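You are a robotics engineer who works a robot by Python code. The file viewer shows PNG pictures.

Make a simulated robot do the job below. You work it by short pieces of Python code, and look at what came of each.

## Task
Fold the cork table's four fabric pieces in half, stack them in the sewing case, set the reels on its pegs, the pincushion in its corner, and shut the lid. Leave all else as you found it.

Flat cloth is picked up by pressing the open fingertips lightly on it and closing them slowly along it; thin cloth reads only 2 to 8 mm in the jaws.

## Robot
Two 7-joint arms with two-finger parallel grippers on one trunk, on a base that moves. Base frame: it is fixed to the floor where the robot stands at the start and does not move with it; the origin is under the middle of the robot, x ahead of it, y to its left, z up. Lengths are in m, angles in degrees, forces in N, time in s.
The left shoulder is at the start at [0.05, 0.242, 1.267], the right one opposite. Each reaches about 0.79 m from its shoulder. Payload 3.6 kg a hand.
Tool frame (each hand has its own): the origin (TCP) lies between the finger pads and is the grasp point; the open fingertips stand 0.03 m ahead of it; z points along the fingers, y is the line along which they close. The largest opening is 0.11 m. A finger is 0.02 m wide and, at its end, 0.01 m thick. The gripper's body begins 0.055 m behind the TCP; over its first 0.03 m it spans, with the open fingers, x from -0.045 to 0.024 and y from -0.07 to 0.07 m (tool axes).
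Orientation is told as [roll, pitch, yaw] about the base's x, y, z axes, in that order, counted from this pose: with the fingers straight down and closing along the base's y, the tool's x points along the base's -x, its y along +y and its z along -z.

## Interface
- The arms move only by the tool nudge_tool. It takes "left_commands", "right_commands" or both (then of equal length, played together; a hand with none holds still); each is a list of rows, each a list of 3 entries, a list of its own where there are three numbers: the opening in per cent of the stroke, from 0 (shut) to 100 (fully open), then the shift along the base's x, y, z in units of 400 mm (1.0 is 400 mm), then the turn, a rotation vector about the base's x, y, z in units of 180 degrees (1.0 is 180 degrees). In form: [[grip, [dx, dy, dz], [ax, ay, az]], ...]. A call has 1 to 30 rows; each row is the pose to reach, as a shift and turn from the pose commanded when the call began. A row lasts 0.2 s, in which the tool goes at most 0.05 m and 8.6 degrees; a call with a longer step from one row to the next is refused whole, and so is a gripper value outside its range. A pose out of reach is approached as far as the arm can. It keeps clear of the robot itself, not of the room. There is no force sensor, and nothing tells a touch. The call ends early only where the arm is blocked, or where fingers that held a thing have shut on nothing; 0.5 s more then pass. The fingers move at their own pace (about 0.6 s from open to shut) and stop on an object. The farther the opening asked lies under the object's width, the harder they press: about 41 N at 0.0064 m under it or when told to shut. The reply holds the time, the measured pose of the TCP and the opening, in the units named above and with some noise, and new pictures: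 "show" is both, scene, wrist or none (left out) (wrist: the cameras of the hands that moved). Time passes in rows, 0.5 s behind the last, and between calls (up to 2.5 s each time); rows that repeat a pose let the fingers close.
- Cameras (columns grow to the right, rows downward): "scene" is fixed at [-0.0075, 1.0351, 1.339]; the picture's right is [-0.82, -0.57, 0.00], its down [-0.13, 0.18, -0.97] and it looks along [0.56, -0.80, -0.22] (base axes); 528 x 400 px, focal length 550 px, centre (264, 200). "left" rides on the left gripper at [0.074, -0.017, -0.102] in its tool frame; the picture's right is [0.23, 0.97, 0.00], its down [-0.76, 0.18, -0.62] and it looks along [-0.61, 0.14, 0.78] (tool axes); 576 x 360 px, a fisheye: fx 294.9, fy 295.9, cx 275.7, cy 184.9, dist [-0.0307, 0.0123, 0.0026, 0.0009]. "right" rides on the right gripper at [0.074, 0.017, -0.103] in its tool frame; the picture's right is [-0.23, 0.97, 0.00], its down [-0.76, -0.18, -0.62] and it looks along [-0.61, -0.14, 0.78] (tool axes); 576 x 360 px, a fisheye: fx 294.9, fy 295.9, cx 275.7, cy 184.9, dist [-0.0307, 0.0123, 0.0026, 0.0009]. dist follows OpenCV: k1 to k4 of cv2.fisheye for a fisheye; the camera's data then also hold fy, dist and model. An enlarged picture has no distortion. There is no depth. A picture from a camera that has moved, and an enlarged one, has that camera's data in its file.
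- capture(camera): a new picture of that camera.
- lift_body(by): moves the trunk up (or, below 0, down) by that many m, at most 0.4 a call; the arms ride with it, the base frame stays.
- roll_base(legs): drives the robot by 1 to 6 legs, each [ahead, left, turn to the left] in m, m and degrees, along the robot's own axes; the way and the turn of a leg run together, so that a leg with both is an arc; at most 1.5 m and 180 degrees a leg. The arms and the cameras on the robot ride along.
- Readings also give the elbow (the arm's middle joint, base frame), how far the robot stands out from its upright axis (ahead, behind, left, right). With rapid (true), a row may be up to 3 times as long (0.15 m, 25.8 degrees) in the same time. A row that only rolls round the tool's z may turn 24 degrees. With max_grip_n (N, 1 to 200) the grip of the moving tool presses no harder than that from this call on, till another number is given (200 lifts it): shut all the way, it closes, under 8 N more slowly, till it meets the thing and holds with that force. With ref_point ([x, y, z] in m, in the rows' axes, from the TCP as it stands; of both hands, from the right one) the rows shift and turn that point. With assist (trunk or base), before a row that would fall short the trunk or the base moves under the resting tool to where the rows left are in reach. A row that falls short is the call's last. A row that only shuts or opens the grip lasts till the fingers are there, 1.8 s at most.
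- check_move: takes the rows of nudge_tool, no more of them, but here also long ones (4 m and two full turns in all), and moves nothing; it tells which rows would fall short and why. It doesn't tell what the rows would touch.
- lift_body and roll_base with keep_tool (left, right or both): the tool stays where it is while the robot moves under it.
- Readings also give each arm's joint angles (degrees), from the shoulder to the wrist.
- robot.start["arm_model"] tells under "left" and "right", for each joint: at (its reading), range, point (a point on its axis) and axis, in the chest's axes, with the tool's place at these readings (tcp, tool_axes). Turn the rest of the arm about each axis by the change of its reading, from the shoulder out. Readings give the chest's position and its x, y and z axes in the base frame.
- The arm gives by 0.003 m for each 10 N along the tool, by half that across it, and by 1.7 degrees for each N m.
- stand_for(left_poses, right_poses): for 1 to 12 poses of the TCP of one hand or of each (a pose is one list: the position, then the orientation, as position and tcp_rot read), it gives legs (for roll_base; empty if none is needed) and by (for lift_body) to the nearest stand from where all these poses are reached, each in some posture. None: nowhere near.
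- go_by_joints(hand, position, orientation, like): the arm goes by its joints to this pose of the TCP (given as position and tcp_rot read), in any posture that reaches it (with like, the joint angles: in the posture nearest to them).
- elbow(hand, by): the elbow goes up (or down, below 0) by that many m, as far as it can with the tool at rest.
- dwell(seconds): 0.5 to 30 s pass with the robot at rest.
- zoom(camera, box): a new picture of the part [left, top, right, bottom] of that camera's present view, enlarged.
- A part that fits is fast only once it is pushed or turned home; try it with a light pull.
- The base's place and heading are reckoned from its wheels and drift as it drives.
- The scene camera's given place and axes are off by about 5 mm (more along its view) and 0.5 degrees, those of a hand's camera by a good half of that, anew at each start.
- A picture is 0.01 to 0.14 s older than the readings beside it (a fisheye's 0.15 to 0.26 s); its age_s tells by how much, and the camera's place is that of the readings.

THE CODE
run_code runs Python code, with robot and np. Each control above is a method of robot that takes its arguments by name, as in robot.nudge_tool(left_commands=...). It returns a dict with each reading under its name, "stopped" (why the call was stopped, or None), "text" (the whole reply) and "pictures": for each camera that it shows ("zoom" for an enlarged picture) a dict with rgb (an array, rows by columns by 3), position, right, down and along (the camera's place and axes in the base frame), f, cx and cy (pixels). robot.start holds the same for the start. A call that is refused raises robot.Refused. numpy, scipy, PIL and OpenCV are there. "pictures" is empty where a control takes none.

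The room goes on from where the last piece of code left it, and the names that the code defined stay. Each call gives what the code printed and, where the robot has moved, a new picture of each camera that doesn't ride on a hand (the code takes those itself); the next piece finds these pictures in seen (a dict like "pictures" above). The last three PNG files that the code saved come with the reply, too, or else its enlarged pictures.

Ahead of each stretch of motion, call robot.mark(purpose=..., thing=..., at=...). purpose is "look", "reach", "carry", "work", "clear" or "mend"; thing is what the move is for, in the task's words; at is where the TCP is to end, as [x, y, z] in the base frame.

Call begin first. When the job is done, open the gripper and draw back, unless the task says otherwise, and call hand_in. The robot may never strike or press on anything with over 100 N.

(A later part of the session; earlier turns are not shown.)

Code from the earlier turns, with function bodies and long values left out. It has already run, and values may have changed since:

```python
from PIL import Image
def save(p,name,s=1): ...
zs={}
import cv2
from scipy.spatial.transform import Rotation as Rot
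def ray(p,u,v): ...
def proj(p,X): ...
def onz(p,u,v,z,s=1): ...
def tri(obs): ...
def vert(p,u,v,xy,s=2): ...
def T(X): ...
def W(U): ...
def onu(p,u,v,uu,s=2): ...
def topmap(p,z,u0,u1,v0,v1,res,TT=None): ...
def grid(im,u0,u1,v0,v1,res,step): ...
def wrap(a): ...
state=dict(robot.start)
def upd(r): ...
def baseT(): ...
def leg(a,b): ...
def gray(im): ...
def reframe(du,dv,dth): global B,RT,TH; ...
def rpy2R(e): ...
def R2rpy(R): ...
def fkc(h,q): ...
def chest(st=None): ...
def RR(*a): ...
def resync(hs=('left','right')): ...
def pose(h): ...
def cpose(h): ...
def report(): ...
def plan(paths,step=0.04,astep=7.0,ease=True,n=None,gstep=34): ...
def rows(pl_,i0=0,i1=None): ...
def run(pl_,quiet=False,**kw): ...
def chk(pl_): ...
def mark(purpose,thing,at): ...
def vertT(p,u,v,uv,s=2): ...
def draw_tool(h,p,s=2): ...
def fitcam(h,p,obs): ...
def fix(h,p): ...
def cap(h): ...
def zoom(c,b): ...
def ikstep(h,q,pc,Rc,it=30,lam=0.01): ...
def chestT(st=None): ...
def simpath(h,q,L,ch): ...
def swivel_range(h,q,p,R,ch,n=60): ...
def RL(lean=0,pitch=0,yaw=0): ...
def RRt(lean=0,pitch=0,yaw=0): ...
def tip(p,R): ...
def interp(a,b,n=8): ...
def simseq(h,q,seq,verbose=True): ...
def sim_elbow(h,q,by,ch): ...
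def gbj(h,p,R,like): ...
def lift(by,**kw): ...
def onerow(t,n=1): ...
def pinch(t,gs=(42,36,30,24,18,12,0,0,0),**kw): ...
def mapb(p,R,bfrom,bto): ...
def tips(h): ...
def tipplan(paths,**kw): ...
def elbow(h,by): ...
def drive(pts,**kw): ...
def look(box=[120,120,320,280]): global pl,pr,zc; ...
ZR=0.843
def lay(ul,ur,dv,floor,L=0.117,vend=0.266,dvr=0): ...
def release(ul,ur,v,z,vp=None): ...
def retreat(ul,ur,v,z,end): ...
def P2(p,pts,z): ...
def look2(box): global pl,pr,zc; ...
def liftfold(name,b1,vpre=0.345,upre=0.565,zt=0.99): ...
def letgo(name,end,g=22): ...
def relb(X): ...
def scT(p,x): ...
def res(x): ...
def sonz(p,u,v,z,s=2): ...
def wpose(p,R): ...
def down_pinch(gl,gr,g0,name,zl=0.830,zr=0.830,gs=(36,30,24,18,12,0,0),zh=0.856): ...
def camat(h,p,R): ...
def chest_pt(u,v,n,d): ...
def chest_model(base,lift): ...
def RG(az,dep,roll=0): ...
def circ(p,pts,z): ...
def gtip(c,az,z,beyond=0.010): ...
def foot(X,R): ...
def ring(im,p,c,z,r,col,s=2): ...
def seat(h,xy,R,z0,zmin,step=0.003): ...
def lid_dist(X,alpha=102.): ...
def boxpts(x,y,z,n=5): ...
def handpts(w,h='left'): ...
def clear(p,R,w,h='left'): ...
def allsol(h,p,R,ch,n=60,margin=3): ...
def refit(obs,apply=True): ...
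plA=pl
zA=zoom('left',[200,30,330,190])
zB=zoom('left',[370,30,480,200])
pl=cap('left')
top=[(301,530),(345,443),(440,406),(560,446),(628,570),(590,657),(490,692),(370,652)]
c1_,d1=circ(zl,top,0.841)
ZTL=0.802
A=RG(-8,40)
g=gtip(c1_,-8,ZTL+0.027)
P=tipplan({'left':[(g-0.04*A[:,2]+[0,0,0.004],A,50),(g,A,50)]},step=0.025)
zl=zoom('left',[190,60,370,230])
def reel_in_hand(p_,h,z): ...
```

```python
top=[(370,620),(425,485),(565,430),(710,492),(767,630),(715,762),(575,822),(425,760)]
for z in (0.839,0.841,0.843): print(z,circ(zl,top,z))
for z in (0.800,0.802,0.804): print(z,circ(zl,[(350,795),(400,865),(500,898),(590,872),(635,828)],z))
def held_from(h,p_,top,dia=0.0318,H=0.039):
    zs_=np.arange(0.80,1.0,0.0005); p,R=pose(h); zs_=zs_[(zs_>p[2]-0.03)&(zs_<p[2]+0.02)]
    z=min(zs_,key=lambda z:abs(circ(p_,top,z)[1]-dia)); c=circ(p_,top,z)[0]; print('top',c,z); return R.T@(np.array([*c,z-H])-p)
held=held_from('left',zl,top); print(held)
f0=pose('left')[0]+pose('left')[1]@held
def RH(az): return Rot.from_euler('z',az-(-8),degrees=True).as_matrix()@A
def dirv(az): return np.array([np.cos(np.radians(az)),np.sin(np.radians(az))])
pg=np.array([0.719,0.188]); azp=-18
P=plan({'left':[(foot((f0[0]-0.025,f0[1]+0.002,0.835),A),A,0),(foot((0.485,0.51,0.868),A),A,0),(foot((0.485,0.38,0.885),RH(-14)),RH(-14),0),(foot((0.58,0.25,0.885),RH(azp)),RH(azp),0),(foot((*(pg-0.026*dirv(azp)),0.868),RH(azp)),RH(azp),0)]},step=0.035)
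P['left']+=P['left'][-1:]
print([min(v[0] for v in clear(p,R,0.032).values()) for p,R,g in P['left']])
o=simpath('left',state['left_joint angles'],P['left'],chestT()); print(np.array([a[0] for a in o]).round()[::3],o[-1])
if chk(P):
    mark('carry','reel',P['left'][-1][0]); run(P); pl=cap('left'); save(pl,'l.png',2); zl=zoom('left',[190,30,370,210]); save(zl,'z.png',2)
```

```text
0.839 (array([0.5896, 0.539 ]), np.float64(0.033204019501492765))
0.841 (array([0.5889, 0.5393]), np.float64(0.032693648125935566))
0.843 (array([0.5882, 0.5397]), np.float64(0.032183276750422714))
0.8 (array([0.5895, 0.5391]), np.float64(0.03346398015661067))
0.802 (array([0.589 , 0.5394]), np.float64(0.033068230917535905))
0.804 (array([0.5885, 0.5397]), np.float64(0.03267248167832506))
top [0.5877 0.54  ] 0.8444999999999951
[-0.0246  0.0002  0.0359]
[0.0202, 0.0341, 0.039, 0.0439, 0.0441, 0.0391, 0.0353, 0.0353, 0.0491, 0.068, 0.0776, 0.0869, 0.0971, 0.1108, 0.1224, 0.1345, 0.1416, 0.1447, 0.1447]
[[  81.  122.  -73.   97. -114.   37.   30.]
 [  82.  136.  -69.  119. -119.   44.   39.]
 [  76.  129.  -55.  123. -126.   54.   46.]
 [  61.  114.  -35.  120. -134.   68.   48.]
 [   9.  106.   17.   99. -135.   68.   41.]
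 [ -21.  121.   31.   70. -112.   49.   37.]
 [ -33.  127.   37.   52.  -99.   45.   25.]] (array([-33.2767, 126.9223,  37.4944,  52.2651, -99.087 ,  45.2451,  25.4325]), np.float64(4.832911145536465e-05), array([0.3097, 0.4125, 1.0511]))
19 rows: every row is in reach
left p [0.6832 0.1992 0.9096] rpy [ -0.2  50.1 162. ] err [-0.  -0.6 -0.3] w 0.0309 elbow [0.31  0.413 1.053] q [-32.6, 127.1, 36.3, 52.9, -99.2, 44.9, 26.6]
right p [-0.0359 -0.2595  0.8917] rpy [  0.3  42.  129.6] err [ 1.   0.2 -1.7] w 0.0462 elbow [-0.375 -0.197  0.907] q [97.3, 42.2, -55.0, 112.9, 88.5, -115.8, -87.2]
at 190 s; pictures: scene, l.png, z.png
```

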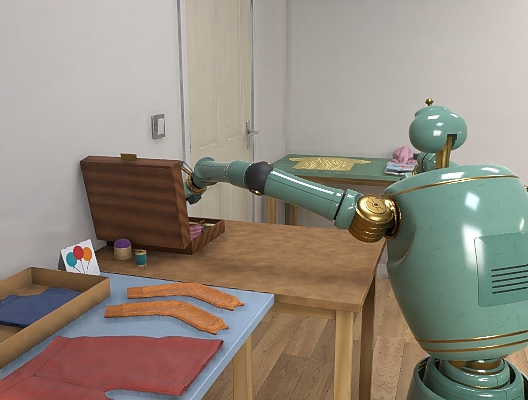

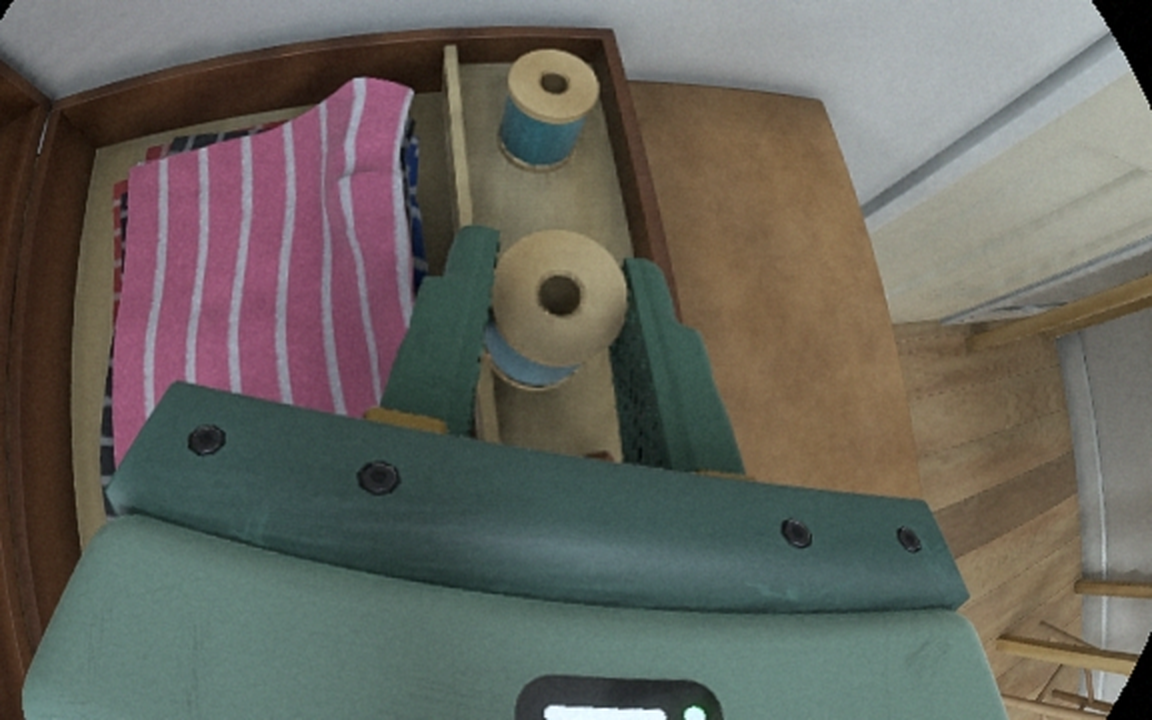

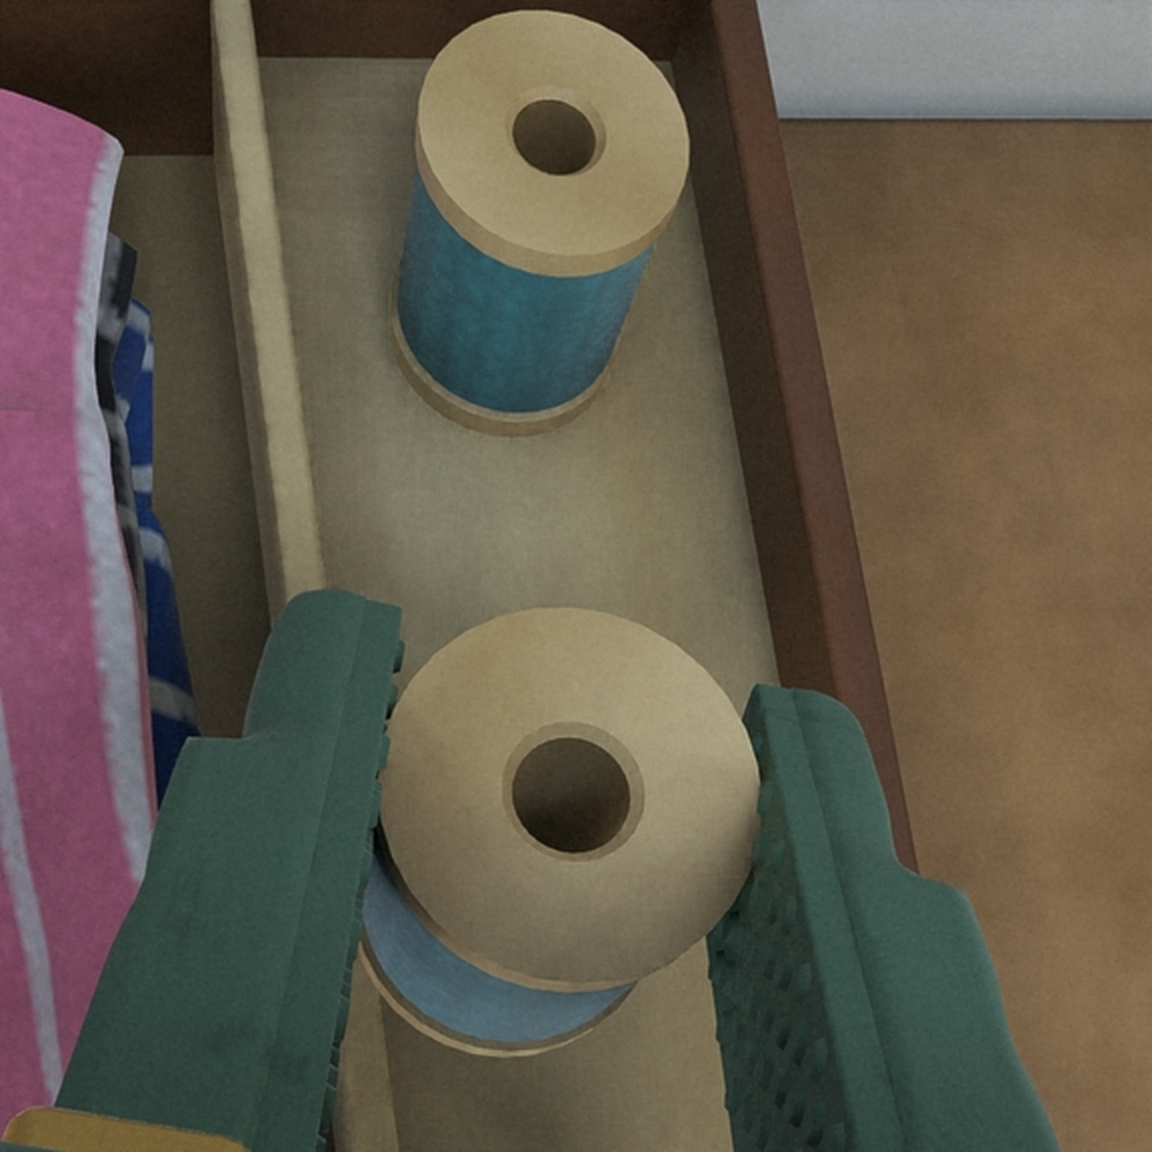

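```python
p,R=pose('left'); 
top3=[(418,120),(455,43),(535,10),(640,48),(690,145),(655,225),(570,255),(465,212)]
for z in (0.862,0.865,0.868): print(z,circ(zl,top3,z))
for z in (0.822,0.825,0.828): print(z,circ(zl,[(391,330),(420,400),(510,436),(580,415),(615,365)],z),P2(zl,[(262,58),(669,60),(777,680)],z))
held2=held_from('left',zl,[(380,795),(435,660),(565,607),(700,660),(762,795),(712,925),(575,981),(435,925)]); print(held,held2,p+R@held2)
print('FR',P2(pl,[(611,29)],ZR),'BR',P2(pl,[(50,100)],ZR))
zp=zoom('left',[270,205,330,250]); save(zp,'z.png',1)
print('peg spacing from earlier views', P2(zs['c1'],[(264,736),(285,841),(303,924)],0.843))
```

```text
0.862 (array([0.789, 0.173]), np.float64(0.03284601914209955))
0.865 (array([0.7867, 0.174 ]), np.float64(0.0322630246873987))
0.868 (array([0.7843, 0.1749]), np.float64(0.03168003023268281))
0.822 (array([0.7883, 0.1736]), np.float64(0.03285992946289073)) [[0.8331 0.2022]
 [0.8319 0.1411]
 [0.7325 0.1429]]
0.825 (array([0.7864, 0.1743]), np.float64(0.032388302261535315)) [[0.8306 0.2025]
 [0.8294 0.1423]
 [0.7315 0.1441]]
0.828 (array([0.7845, 0.1751]), np.float64(0.03191667506010044)) [[0.8281 0.2028]
 [0.8269 0.1435]
 [0.7304 0.1453]]
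top [0.6943 0.1953] 0.9059999999999884
[-0.0246  0.0002  0.0359] [-0.0251  0.0004  0.0364] [0.6943 0.1953 0.867 ]
FR [[0.8359 0.1364]] BR [[0.8437 0.4013]]
peg spacing from earlier views [[0.6654 0.1962]
 [0.732  0.1968]
 [0.799  0.1981]]
at 190 s; pictures: z.png
```

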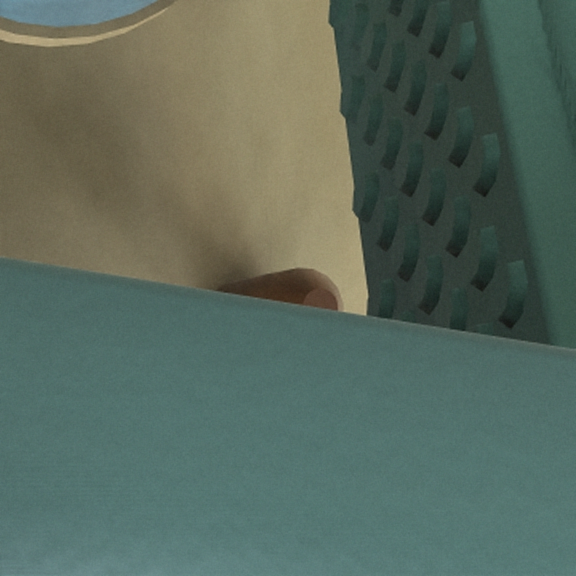

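```python
held=held2
p3=circ(zl,top3,0.8674)[0]; p1=T(onz(zp,321,302,0.8555,1))[:2]; pg=(p1+p3)/2; print(p1,p3,pg,np.linalg.norm(p3-p1))
Rr=RH(azp); e0=(pose('left')[0]-cpose('left')[0])[:2]
P=plan({'left':[(foot((*(pg-0.003*dirv(azp)),0.868),Rr),Rr,0),(foot((*pg,0.861),Rr),Rr,0),(foot((*pg,0.847),Rr),Rr,0)]},step=0.009)
mark('carry','reel',foot((*pg,0.828),Rr))
def peek(h,box,gain=1.6):
    zh=zoom(h,box); im=np.clip(cv2.resize(zh['rgb'],None,fx=2,fy=2,interpolation=cv2.INTER_CUBIC).astype(float)*gain,0,255).astype('u1'); return zh,im
if chk(P): run(P)
p,R=pose('left'); f=p+R@held; print('foot',f)
zh,im=peek('left',[225,95,335,205],1.2); ring(im,zh,f,f[2]+0.039,0.0159,(0,255,0)); ring(im,zh,f,f[2],0.0159,(0,255,255)); Image.fromarray(im).save('z.png')
```

```text
[0.6557 0.1764] [0.7848 0.1747] [0.7202 0.1756] 0.12915331873629535
8 rows: every row is in reach
left p [0.7098 0.1796 0.8888] rpy [  0.   50.  162.2] err [ 0.6 -0.  -0.8] w 0.0309 elbow [0.314 0.358 1.018] q [-47.0, 134.6, 44.4, 32.3, -85.7, 44.0, 12.4]
right p [-0.0359 -0.2595  0.8918] rpy [  0.3  42.  129.6] err [ 1.   0.2 -1.6] w 0.0462 elbow [-0.375 -0.197  0.907] q [97.3, 42.2, -55.0, 112.9, 88.5, -115.8, -87.2]
foot [0.7208 0.1756 0.8462]
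at 192 s; pictures: scene, z.png
```

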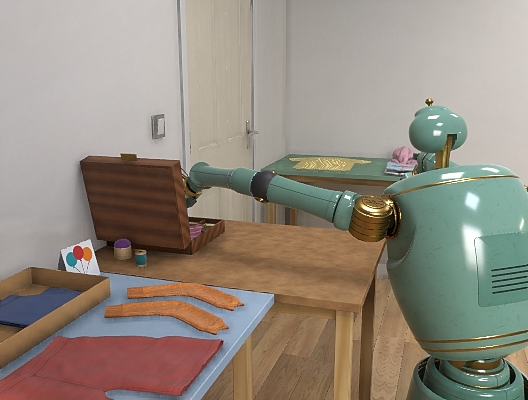

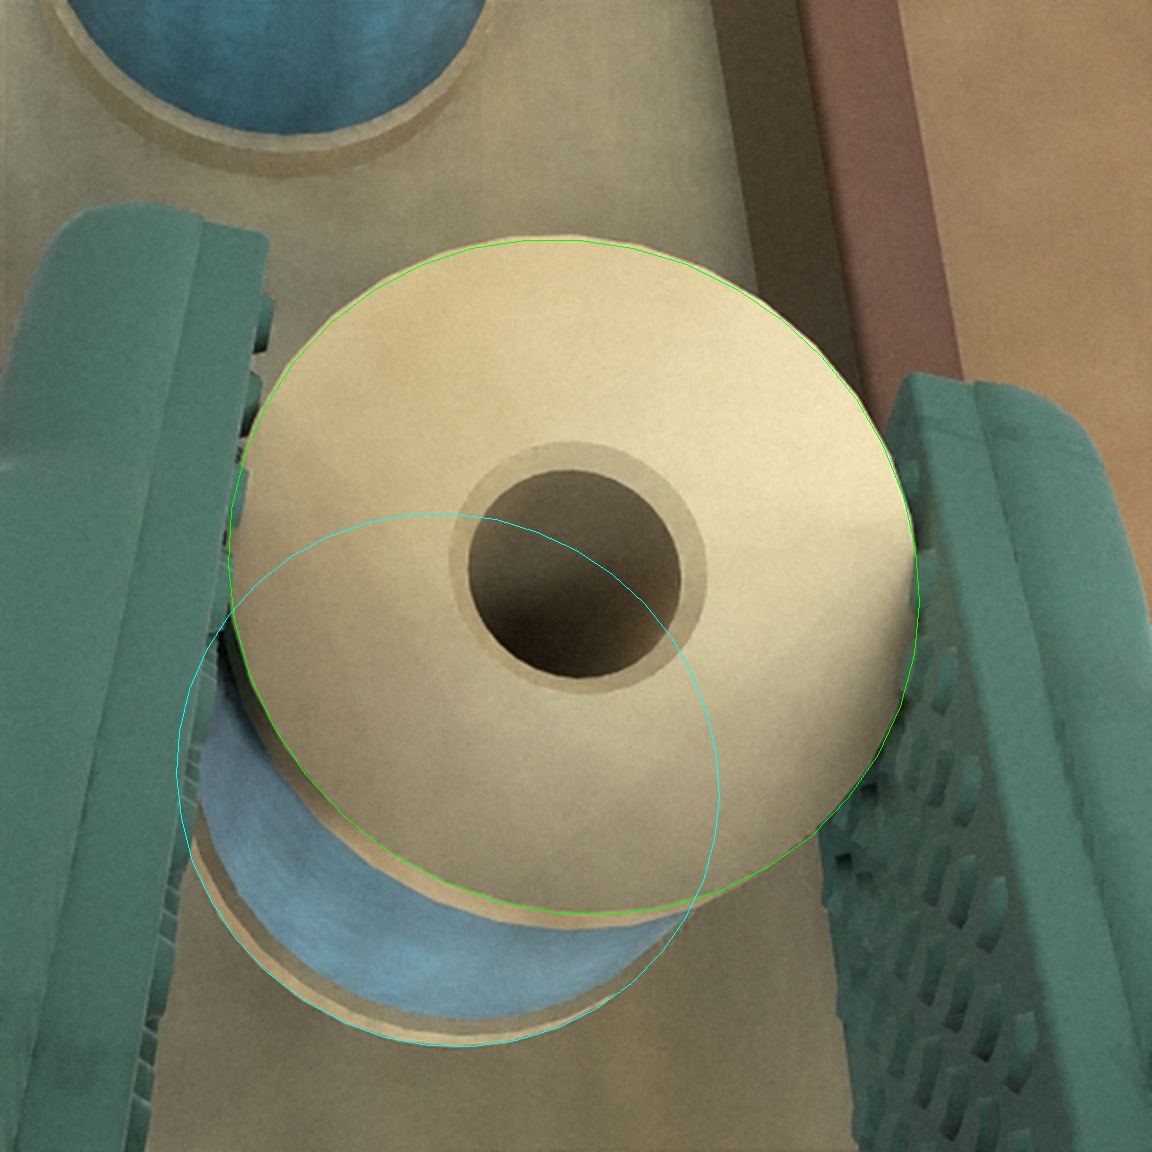

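```python
run({'left':[(foot((*pg,z),Rr),Rr,0) for z in (0.840,0.834,0.8305)]})
if pose('left')[0][2]-cpose('left')[0][2]<0.0007: z,e=seat('left',pg,Rr,0.8275,0.8245)
p,R=pose('left'); f=p+R@held; print('foot',f)
zh,im=peek('left',[205,55,355,205],1.3); ring(im,zh,f,f[2]+0.039,0.0159,(0,255,0)); ring(im,zh,f,f[2],0.0159,(0,255,255)); Image.fromarray(im).save('z.png')
```

```text
left p [0.7097 0.1795 0.8726] rpy [  0.   50.  162.2] err [ 0.5 -0.1 -0.5] w 0.0309 elbow [0.315 0.361 1.013] q [-48.1, 134.0, 43.8, 33.8, -85.9, 41.7, 15.0]
right p [-0.0358 -0.2596  0.8918] rpy [  0.3  42.  129.6] err [ 1.1  0.1 -1.6] w 0.0462 elbow [-0.375 -0.197  0.907] q [97.3, 42.2, -55.0, 112.9, 88.5, -115.8, -87.2]
0.8275 [ 0.5 -0.9 -0. ]
0.8245 [ 0.4 -0.6  1.9]
foot [0.7207 0.1749 0.8264]
at 194 s; pictures: scene, z.png
```

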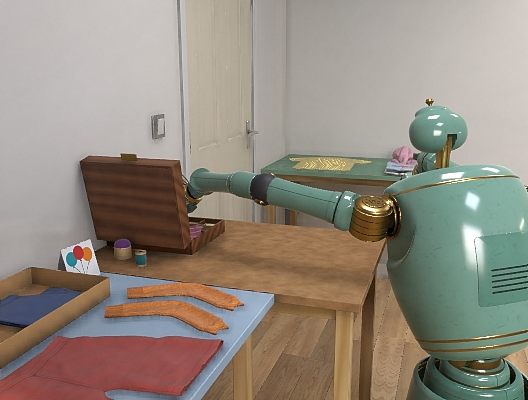

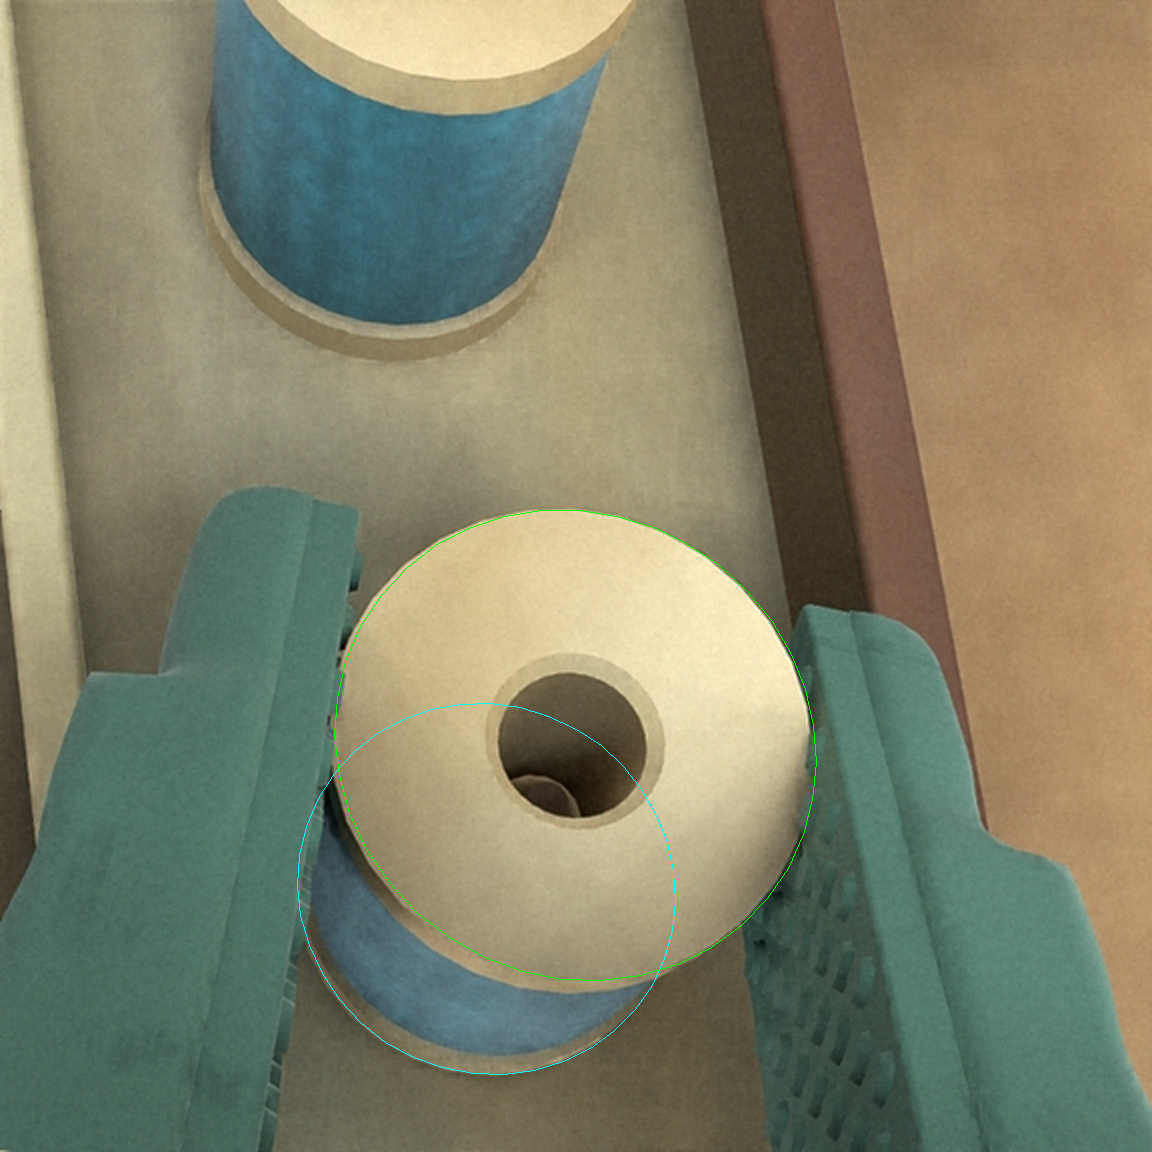

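```python
p,R=cpose('left'); mark('clear','reel',p+[-0.01,0.003,0.045])
run({'left':[(p+[0,0,0.002],R,35)]*2},quiet=True,max_grip_n=200)
A2=RG(-14,42); c2=np.array([0.6372,0.531]); g2=gtip(c2,-14,0.831)
t0=p+0.03*R[:,2]
P=tipplan({'left':[(t0+[-0.008,0.003,0.042],R,35),((0.60,0.25,0.915),RG(-16,40),50),((0.495,0.39,0.905),RG(-12,40),50),((0.50,0.52,0.895),RG(-10,41),50),(g2-0.05*A2[:,2]+[0,0,0.004],A2,50)]},step=0.038)
P['left']+=P['left'][-1:]
print([min(v[0] for v in clear(p,R,0.055).values()) for p,R,g in P['left']])
o=simpath('left',state['left_joint angles'],P['left'],chestT()); print(np.array([a[0] for a in o]).round()[::2],o[-1])
if chk(P):
    mark('reach','reel',tip(g2,A2)); run(P); pl=cap('left'); save(pl,'l.png',2); zl=zoom('left',[190,0,400,180]); save(zl,'z.png',2)
```

```text
[0.1597, 0.1608, 0.1517, 0.1345, 0.1147, 0.0957, 0.0819, 0.0674, 0.0477, 0.0341, 0.034, 0.0362, 0.0441, 0.0444, 0.0344, 0.0256, 0.017, 0.0139, 0.0139]
[[ -45.  134.   43.   35.  -86.   44.   14.]
 [ -29.  128.   33.   56. -100.   46.   29.]
 [  -2.  117.   18.   86. -122.   56.   45.]
 [  30.  107.   -3.  105. -136.   71.   44.]
 [  61.  117.  -36.  120. -134.   67.   50.]
 [  72.  127.  -52.  124. -128.   57.   49.]
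 [  80.  136.  -64.  119. -115.   45.   36.]
 [  81.  135.  -69.  112. -107.   41.   26.]
 [  79.  123.  -68.   93.  -97.   41.    9.]
 [  79.  119.  -67.   87.  -95.   42.    4.]] (array([ 78.8022, 118.7164, -66.6939,  86.8781, -95.2228,  41.5915,   3.9968]), np.float64(1.2653420559855132e-05), array([0.1769, 0.6618, 1.0427]))
19 rows: every row is in reach
left p [0.5892 0.543  0.8877] rpy [ -0.3  48.1 165.9] err [-0.  -0.  -0.8] w 0.0549 elbow [0.176 0.663 1.037] q [80.7, 118.6, -67.1, 87.1, -97.0, 42.9, 4.0]
right p [-0.0359 -0.2594  0.8919] rpy [  0.3  42.  129.6] err [ 1.   0.3 -1.5] w 0.0462 elbow [-0.375 -0.196  0.907] q [97.8, 42.3, -55.1, 113.0, 89.0, -116.0, -87.0]
at 199 s; pictures: scene, l.png, z.png
```

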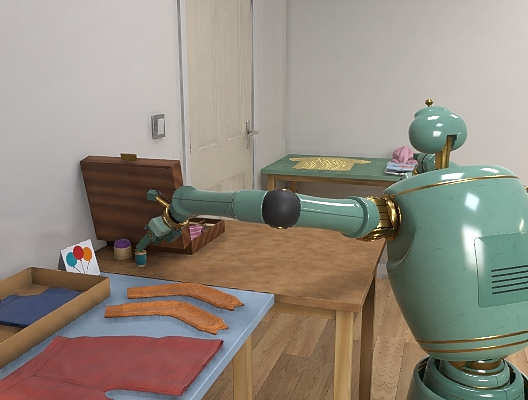

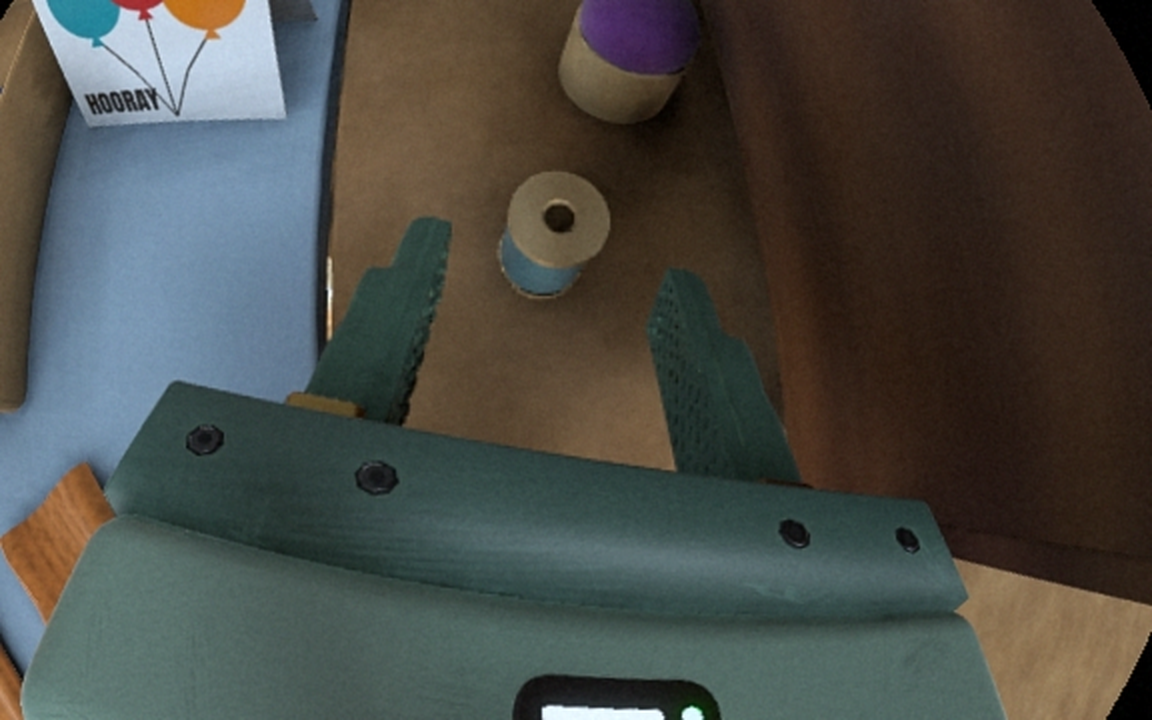

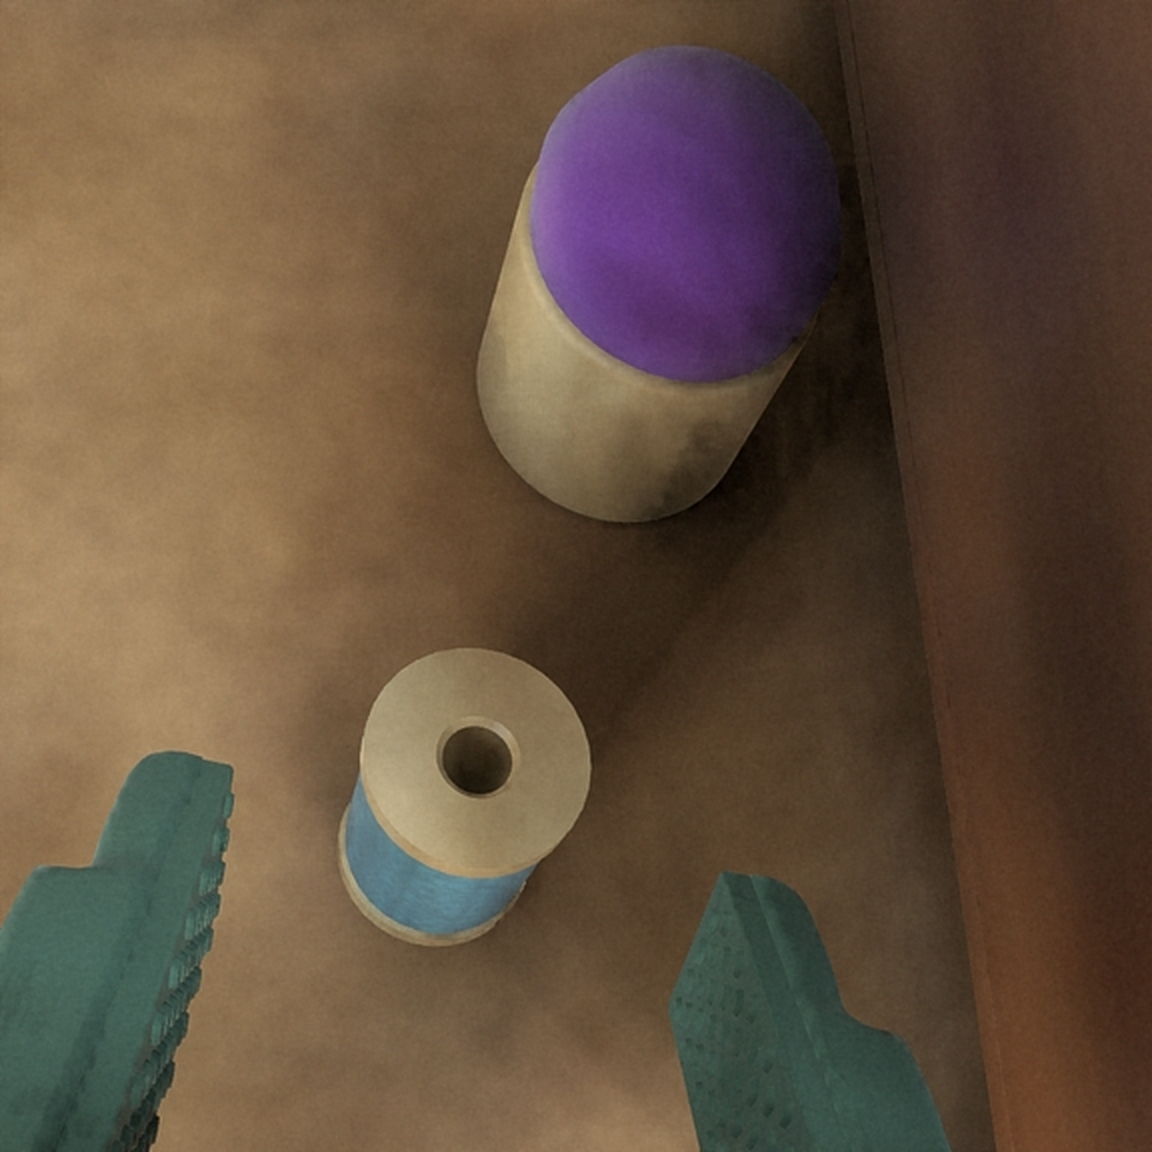

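```python
top=[(362,755),(395,678),(468,648),(555,682),(591,765),(560,838),(485,869),(400,835)]
for z in (0.840,0.843,0.846): print(z,circ(zl,top,z))
zs['pin1']=zl; plP=pl
for z in (0.801,0.804): print('pin',z,circ(zl,[(477,385),(495,450),(550,503),(630,522),(700,500),(735,455)],z),'lid edge',P2(zl,[(833,5),(905,520),(992,1140)],z+0.033).tolist())
c2=circ(zl,top,0.8435)[0]; g2=gtip(c2,-14,0.8315); print(g2,clear(tip(g2,A2),A2,0.055))
P=tipplan({'left':[(g2-0.02*A2[:,2]+[0,0,0.002],A2,50),(g2,A2,50)]},step=0.02)
if chk(P):
    run(P,quiet=True); run({'left':[(tip(g2,A2),A2,0)]*2},max_grip_n=15)
    zl=zoom('left',[190,60,370,230]); save(zl,'za.png',2); pl=cap('left'); save(pl,'l.png',2); zs['pin2']=zoom('left',[220,0,420,150]); save(zs['pin2'],'zb.png',2)
```

```text
0.84 (array([0.6387, 0.5281]), np.float64(0.0327829862629349))
0.843 (array([0.6374, 0.5288]), np.float64(0.03220605344560314))
0.846 (array([0.6362, 0.5295]), np.float64(0.03162912062831352))
pin 0.801 (array([0.7252, 0.4881]), np.float64(0.05077412507225195)) lid edge [[0.7752298030396434, 0.4529468941469691], [0.6802177365681952, 0.4534571860358608], [0.5799241881728303, 0.4539436927248451]]
pin 0.804 (array([0.7229, 0.4892]), np.float64(0.050046940479876144)) lid edge [[0.7716666653784278, 0.4548750842161343], [0.6782698217730823, 0.4553767010476576], [0.579681282422431, 0.45585493703211194]]
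[0.6469 0.5265 0.8315] {'fing': (0.0264, 0.0241), 'rail': (0.0108, 0.0713), 'block': (0.0553, 0.0623), 'cam': (0.0413, 0.1635), 'wrist': (0.0382, 0.105)}
5 rows: every row is in reach
left p [0.6258 0.5319 0.851 ] rpy [  0.2  48.  166.2] err [ 0.5 -0.  -0.6] w 0.0304 elbow [0.211 0.643 1.014] q [79.4, 110.1, -68.4, 77.9, -96.1, 39.7, 2.4]
right p [-0.0359 -0.2594  0.8919] rpy [  0.3  42.  129.6] err [ 1.   0.3 -1.5] w 0.0462 elbow [-0.375 -0.196  0.907] q [97.8, 42.3, -55.1, 113.0, 89.0, -116.0, -87.0]
at 203 s; pictures: scene, za.png, l.png, zb.png
```

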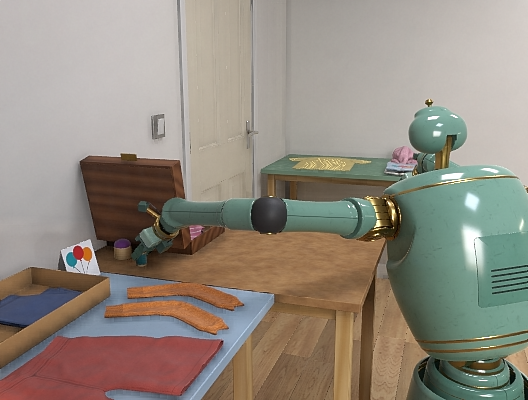

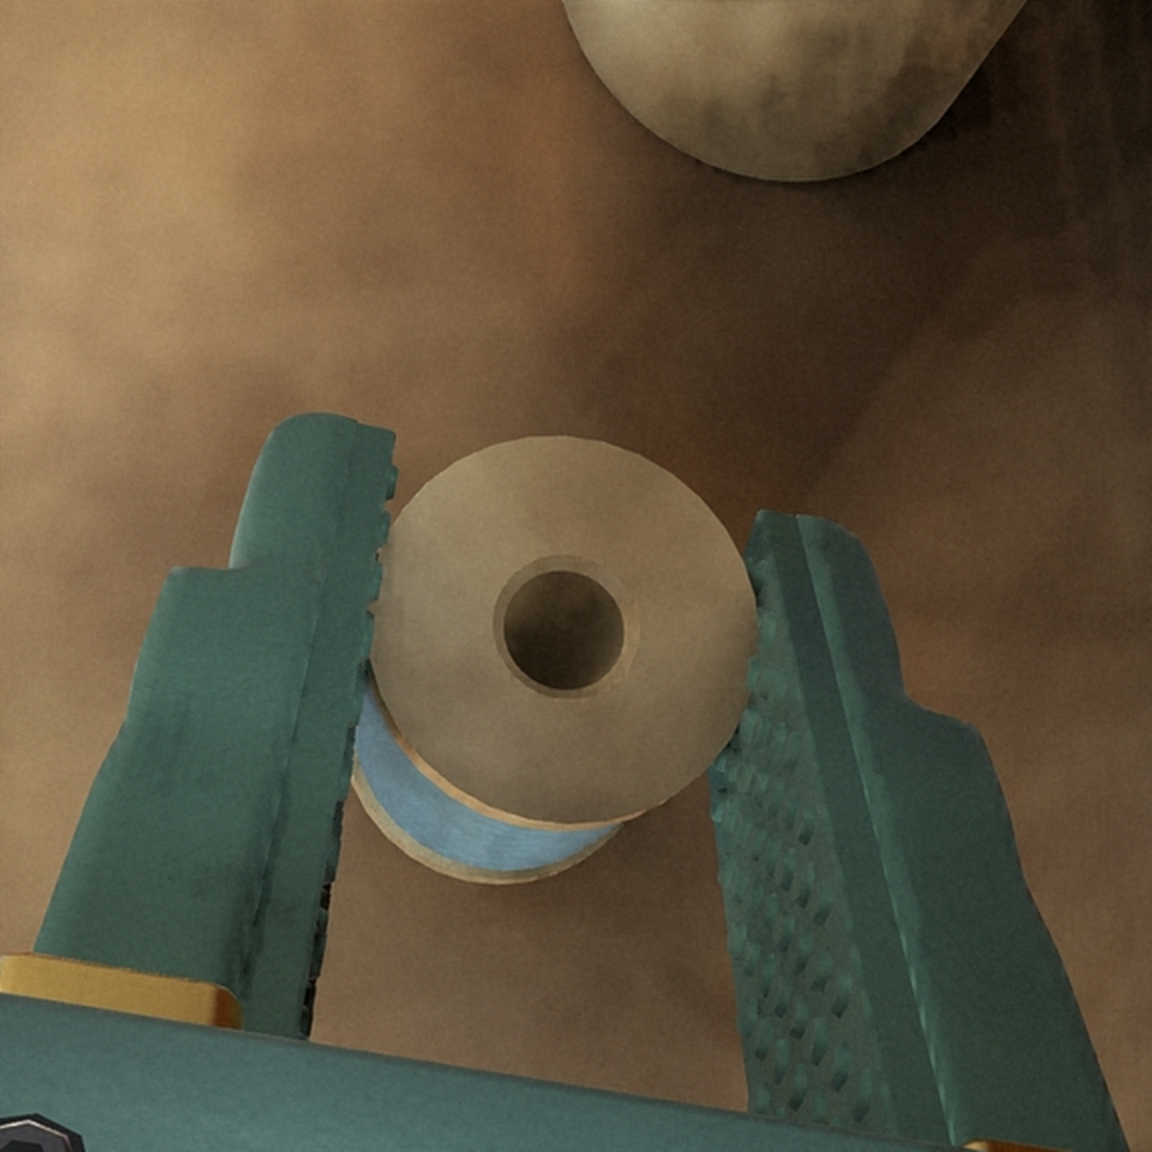

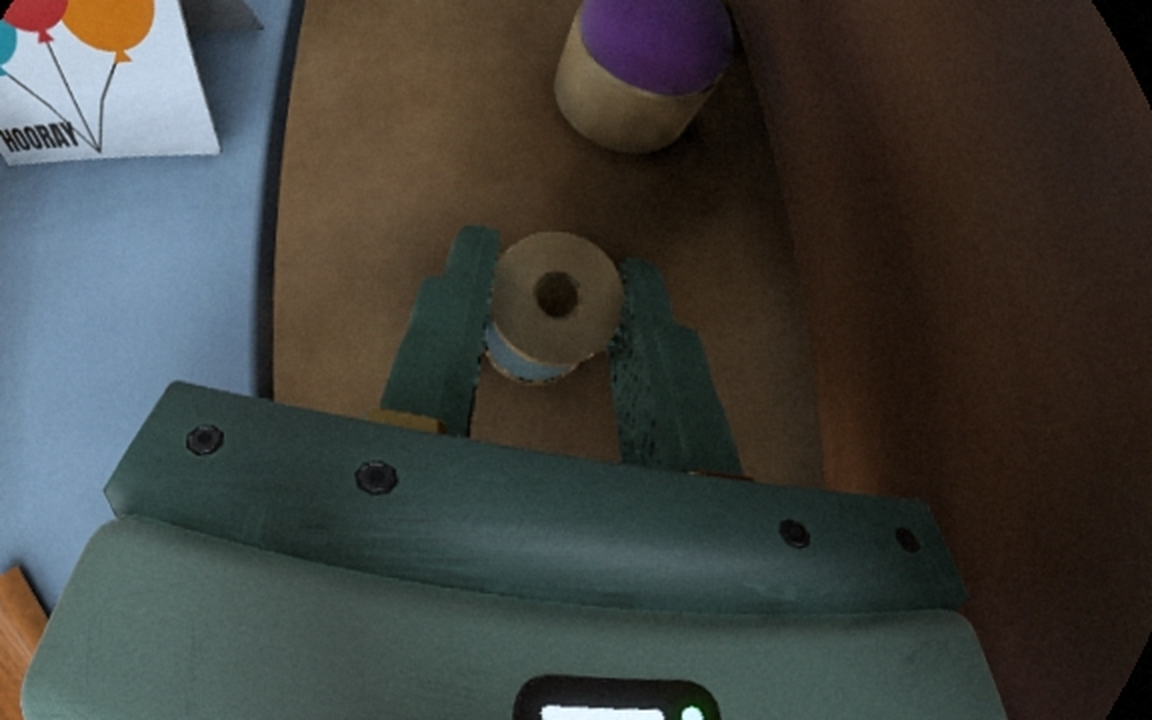

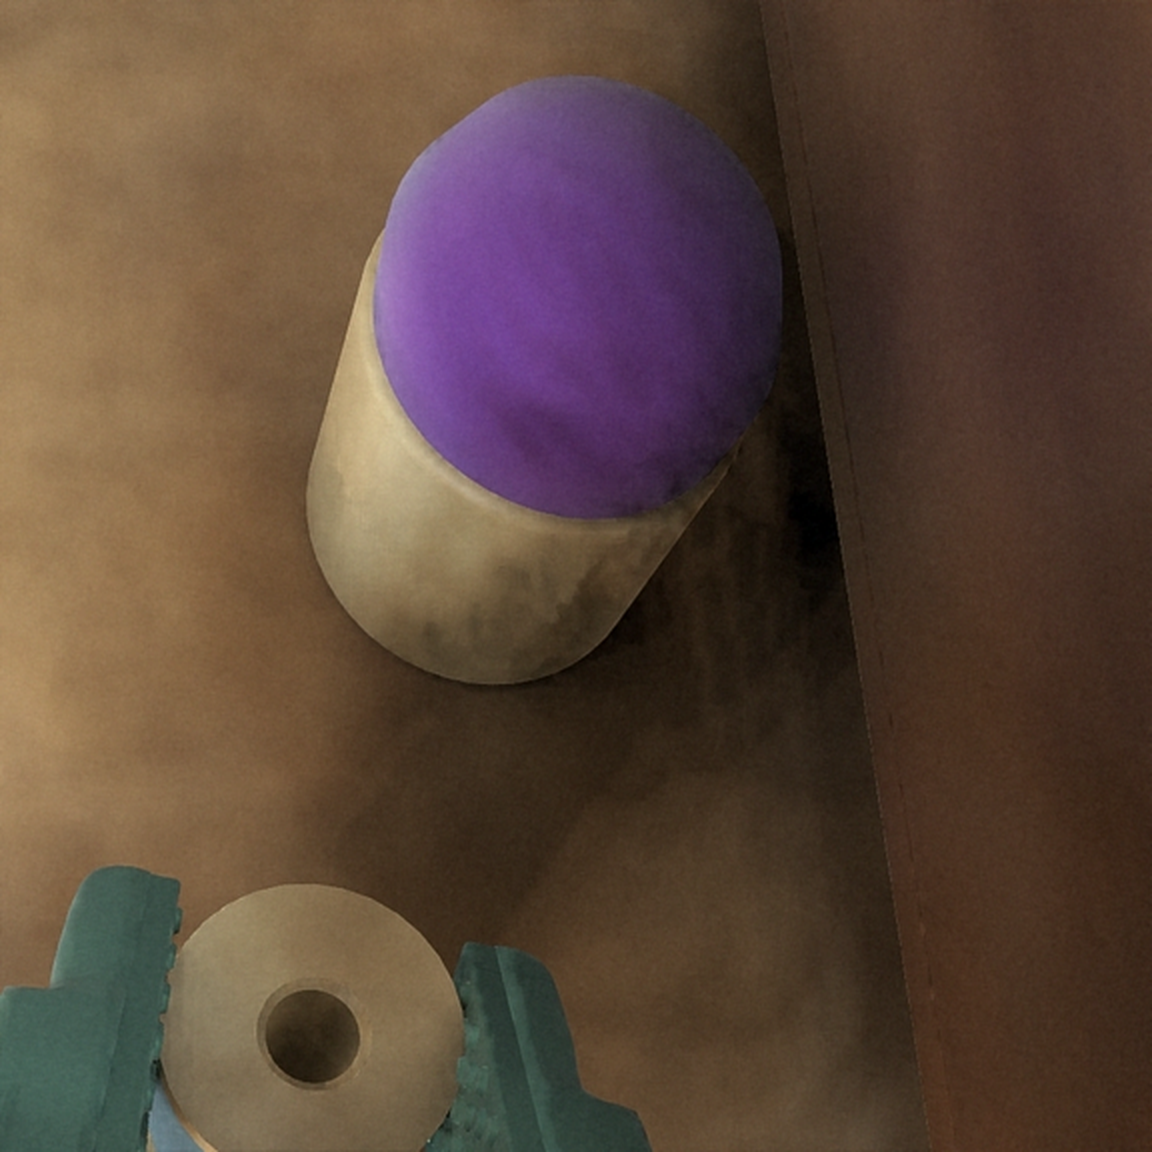

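```python
import inspect
top=[(370,625),(425,490),(560,435),(700,492),(757,630),(708,762),(570,821),(425,762)]
print('old held',held)
held=held_from('left',zl,top); print('held',held)
p,R=pose('left'); print(p,R.round(3),'foot',p+R@held)
report()
save(zl,'a.png',2)
pl=cap('left'); save(pl,'b.png',2)
save(seen['scene'],'c.png',2)
```

```text
old held [-0.0251  0.0004  0.0364]
top [0.6378 0.5285] 0.8439999999999952
held [-0.0258  0.0003  0.0401]
[0.6258 0.5319 0.851 ] [[ 0.65  -0.241  0.721]
 [-0.159 -0.971 -0.18 ]
 [ 0.743  0.002 -0.669]] foot [0.6378 0.5285 0.805 ]
left p [0.6258 0.5319 0.851 ] rpy [  0.2  48.  166.2] err [ 0.5 -0.  -0.6] w 0.0304 elbow [0.211 0.643 1.014] q [79.4, 110.1, -68.4, 77.9, -96.1, 39.7, 2.4]
right p [-0.0359 -0.2594  0.8919] rpy [  0.3  42.  129.6] err [ 1.   0.3 -1.5] w 0.0462 elbow [-0.375 -0.196  0.907] q [97.8, 42.3, -55.1, 113.0, 89.0, -116.0, -87.0]
at 203 s; pictures: a.png, b.png, c.png
```

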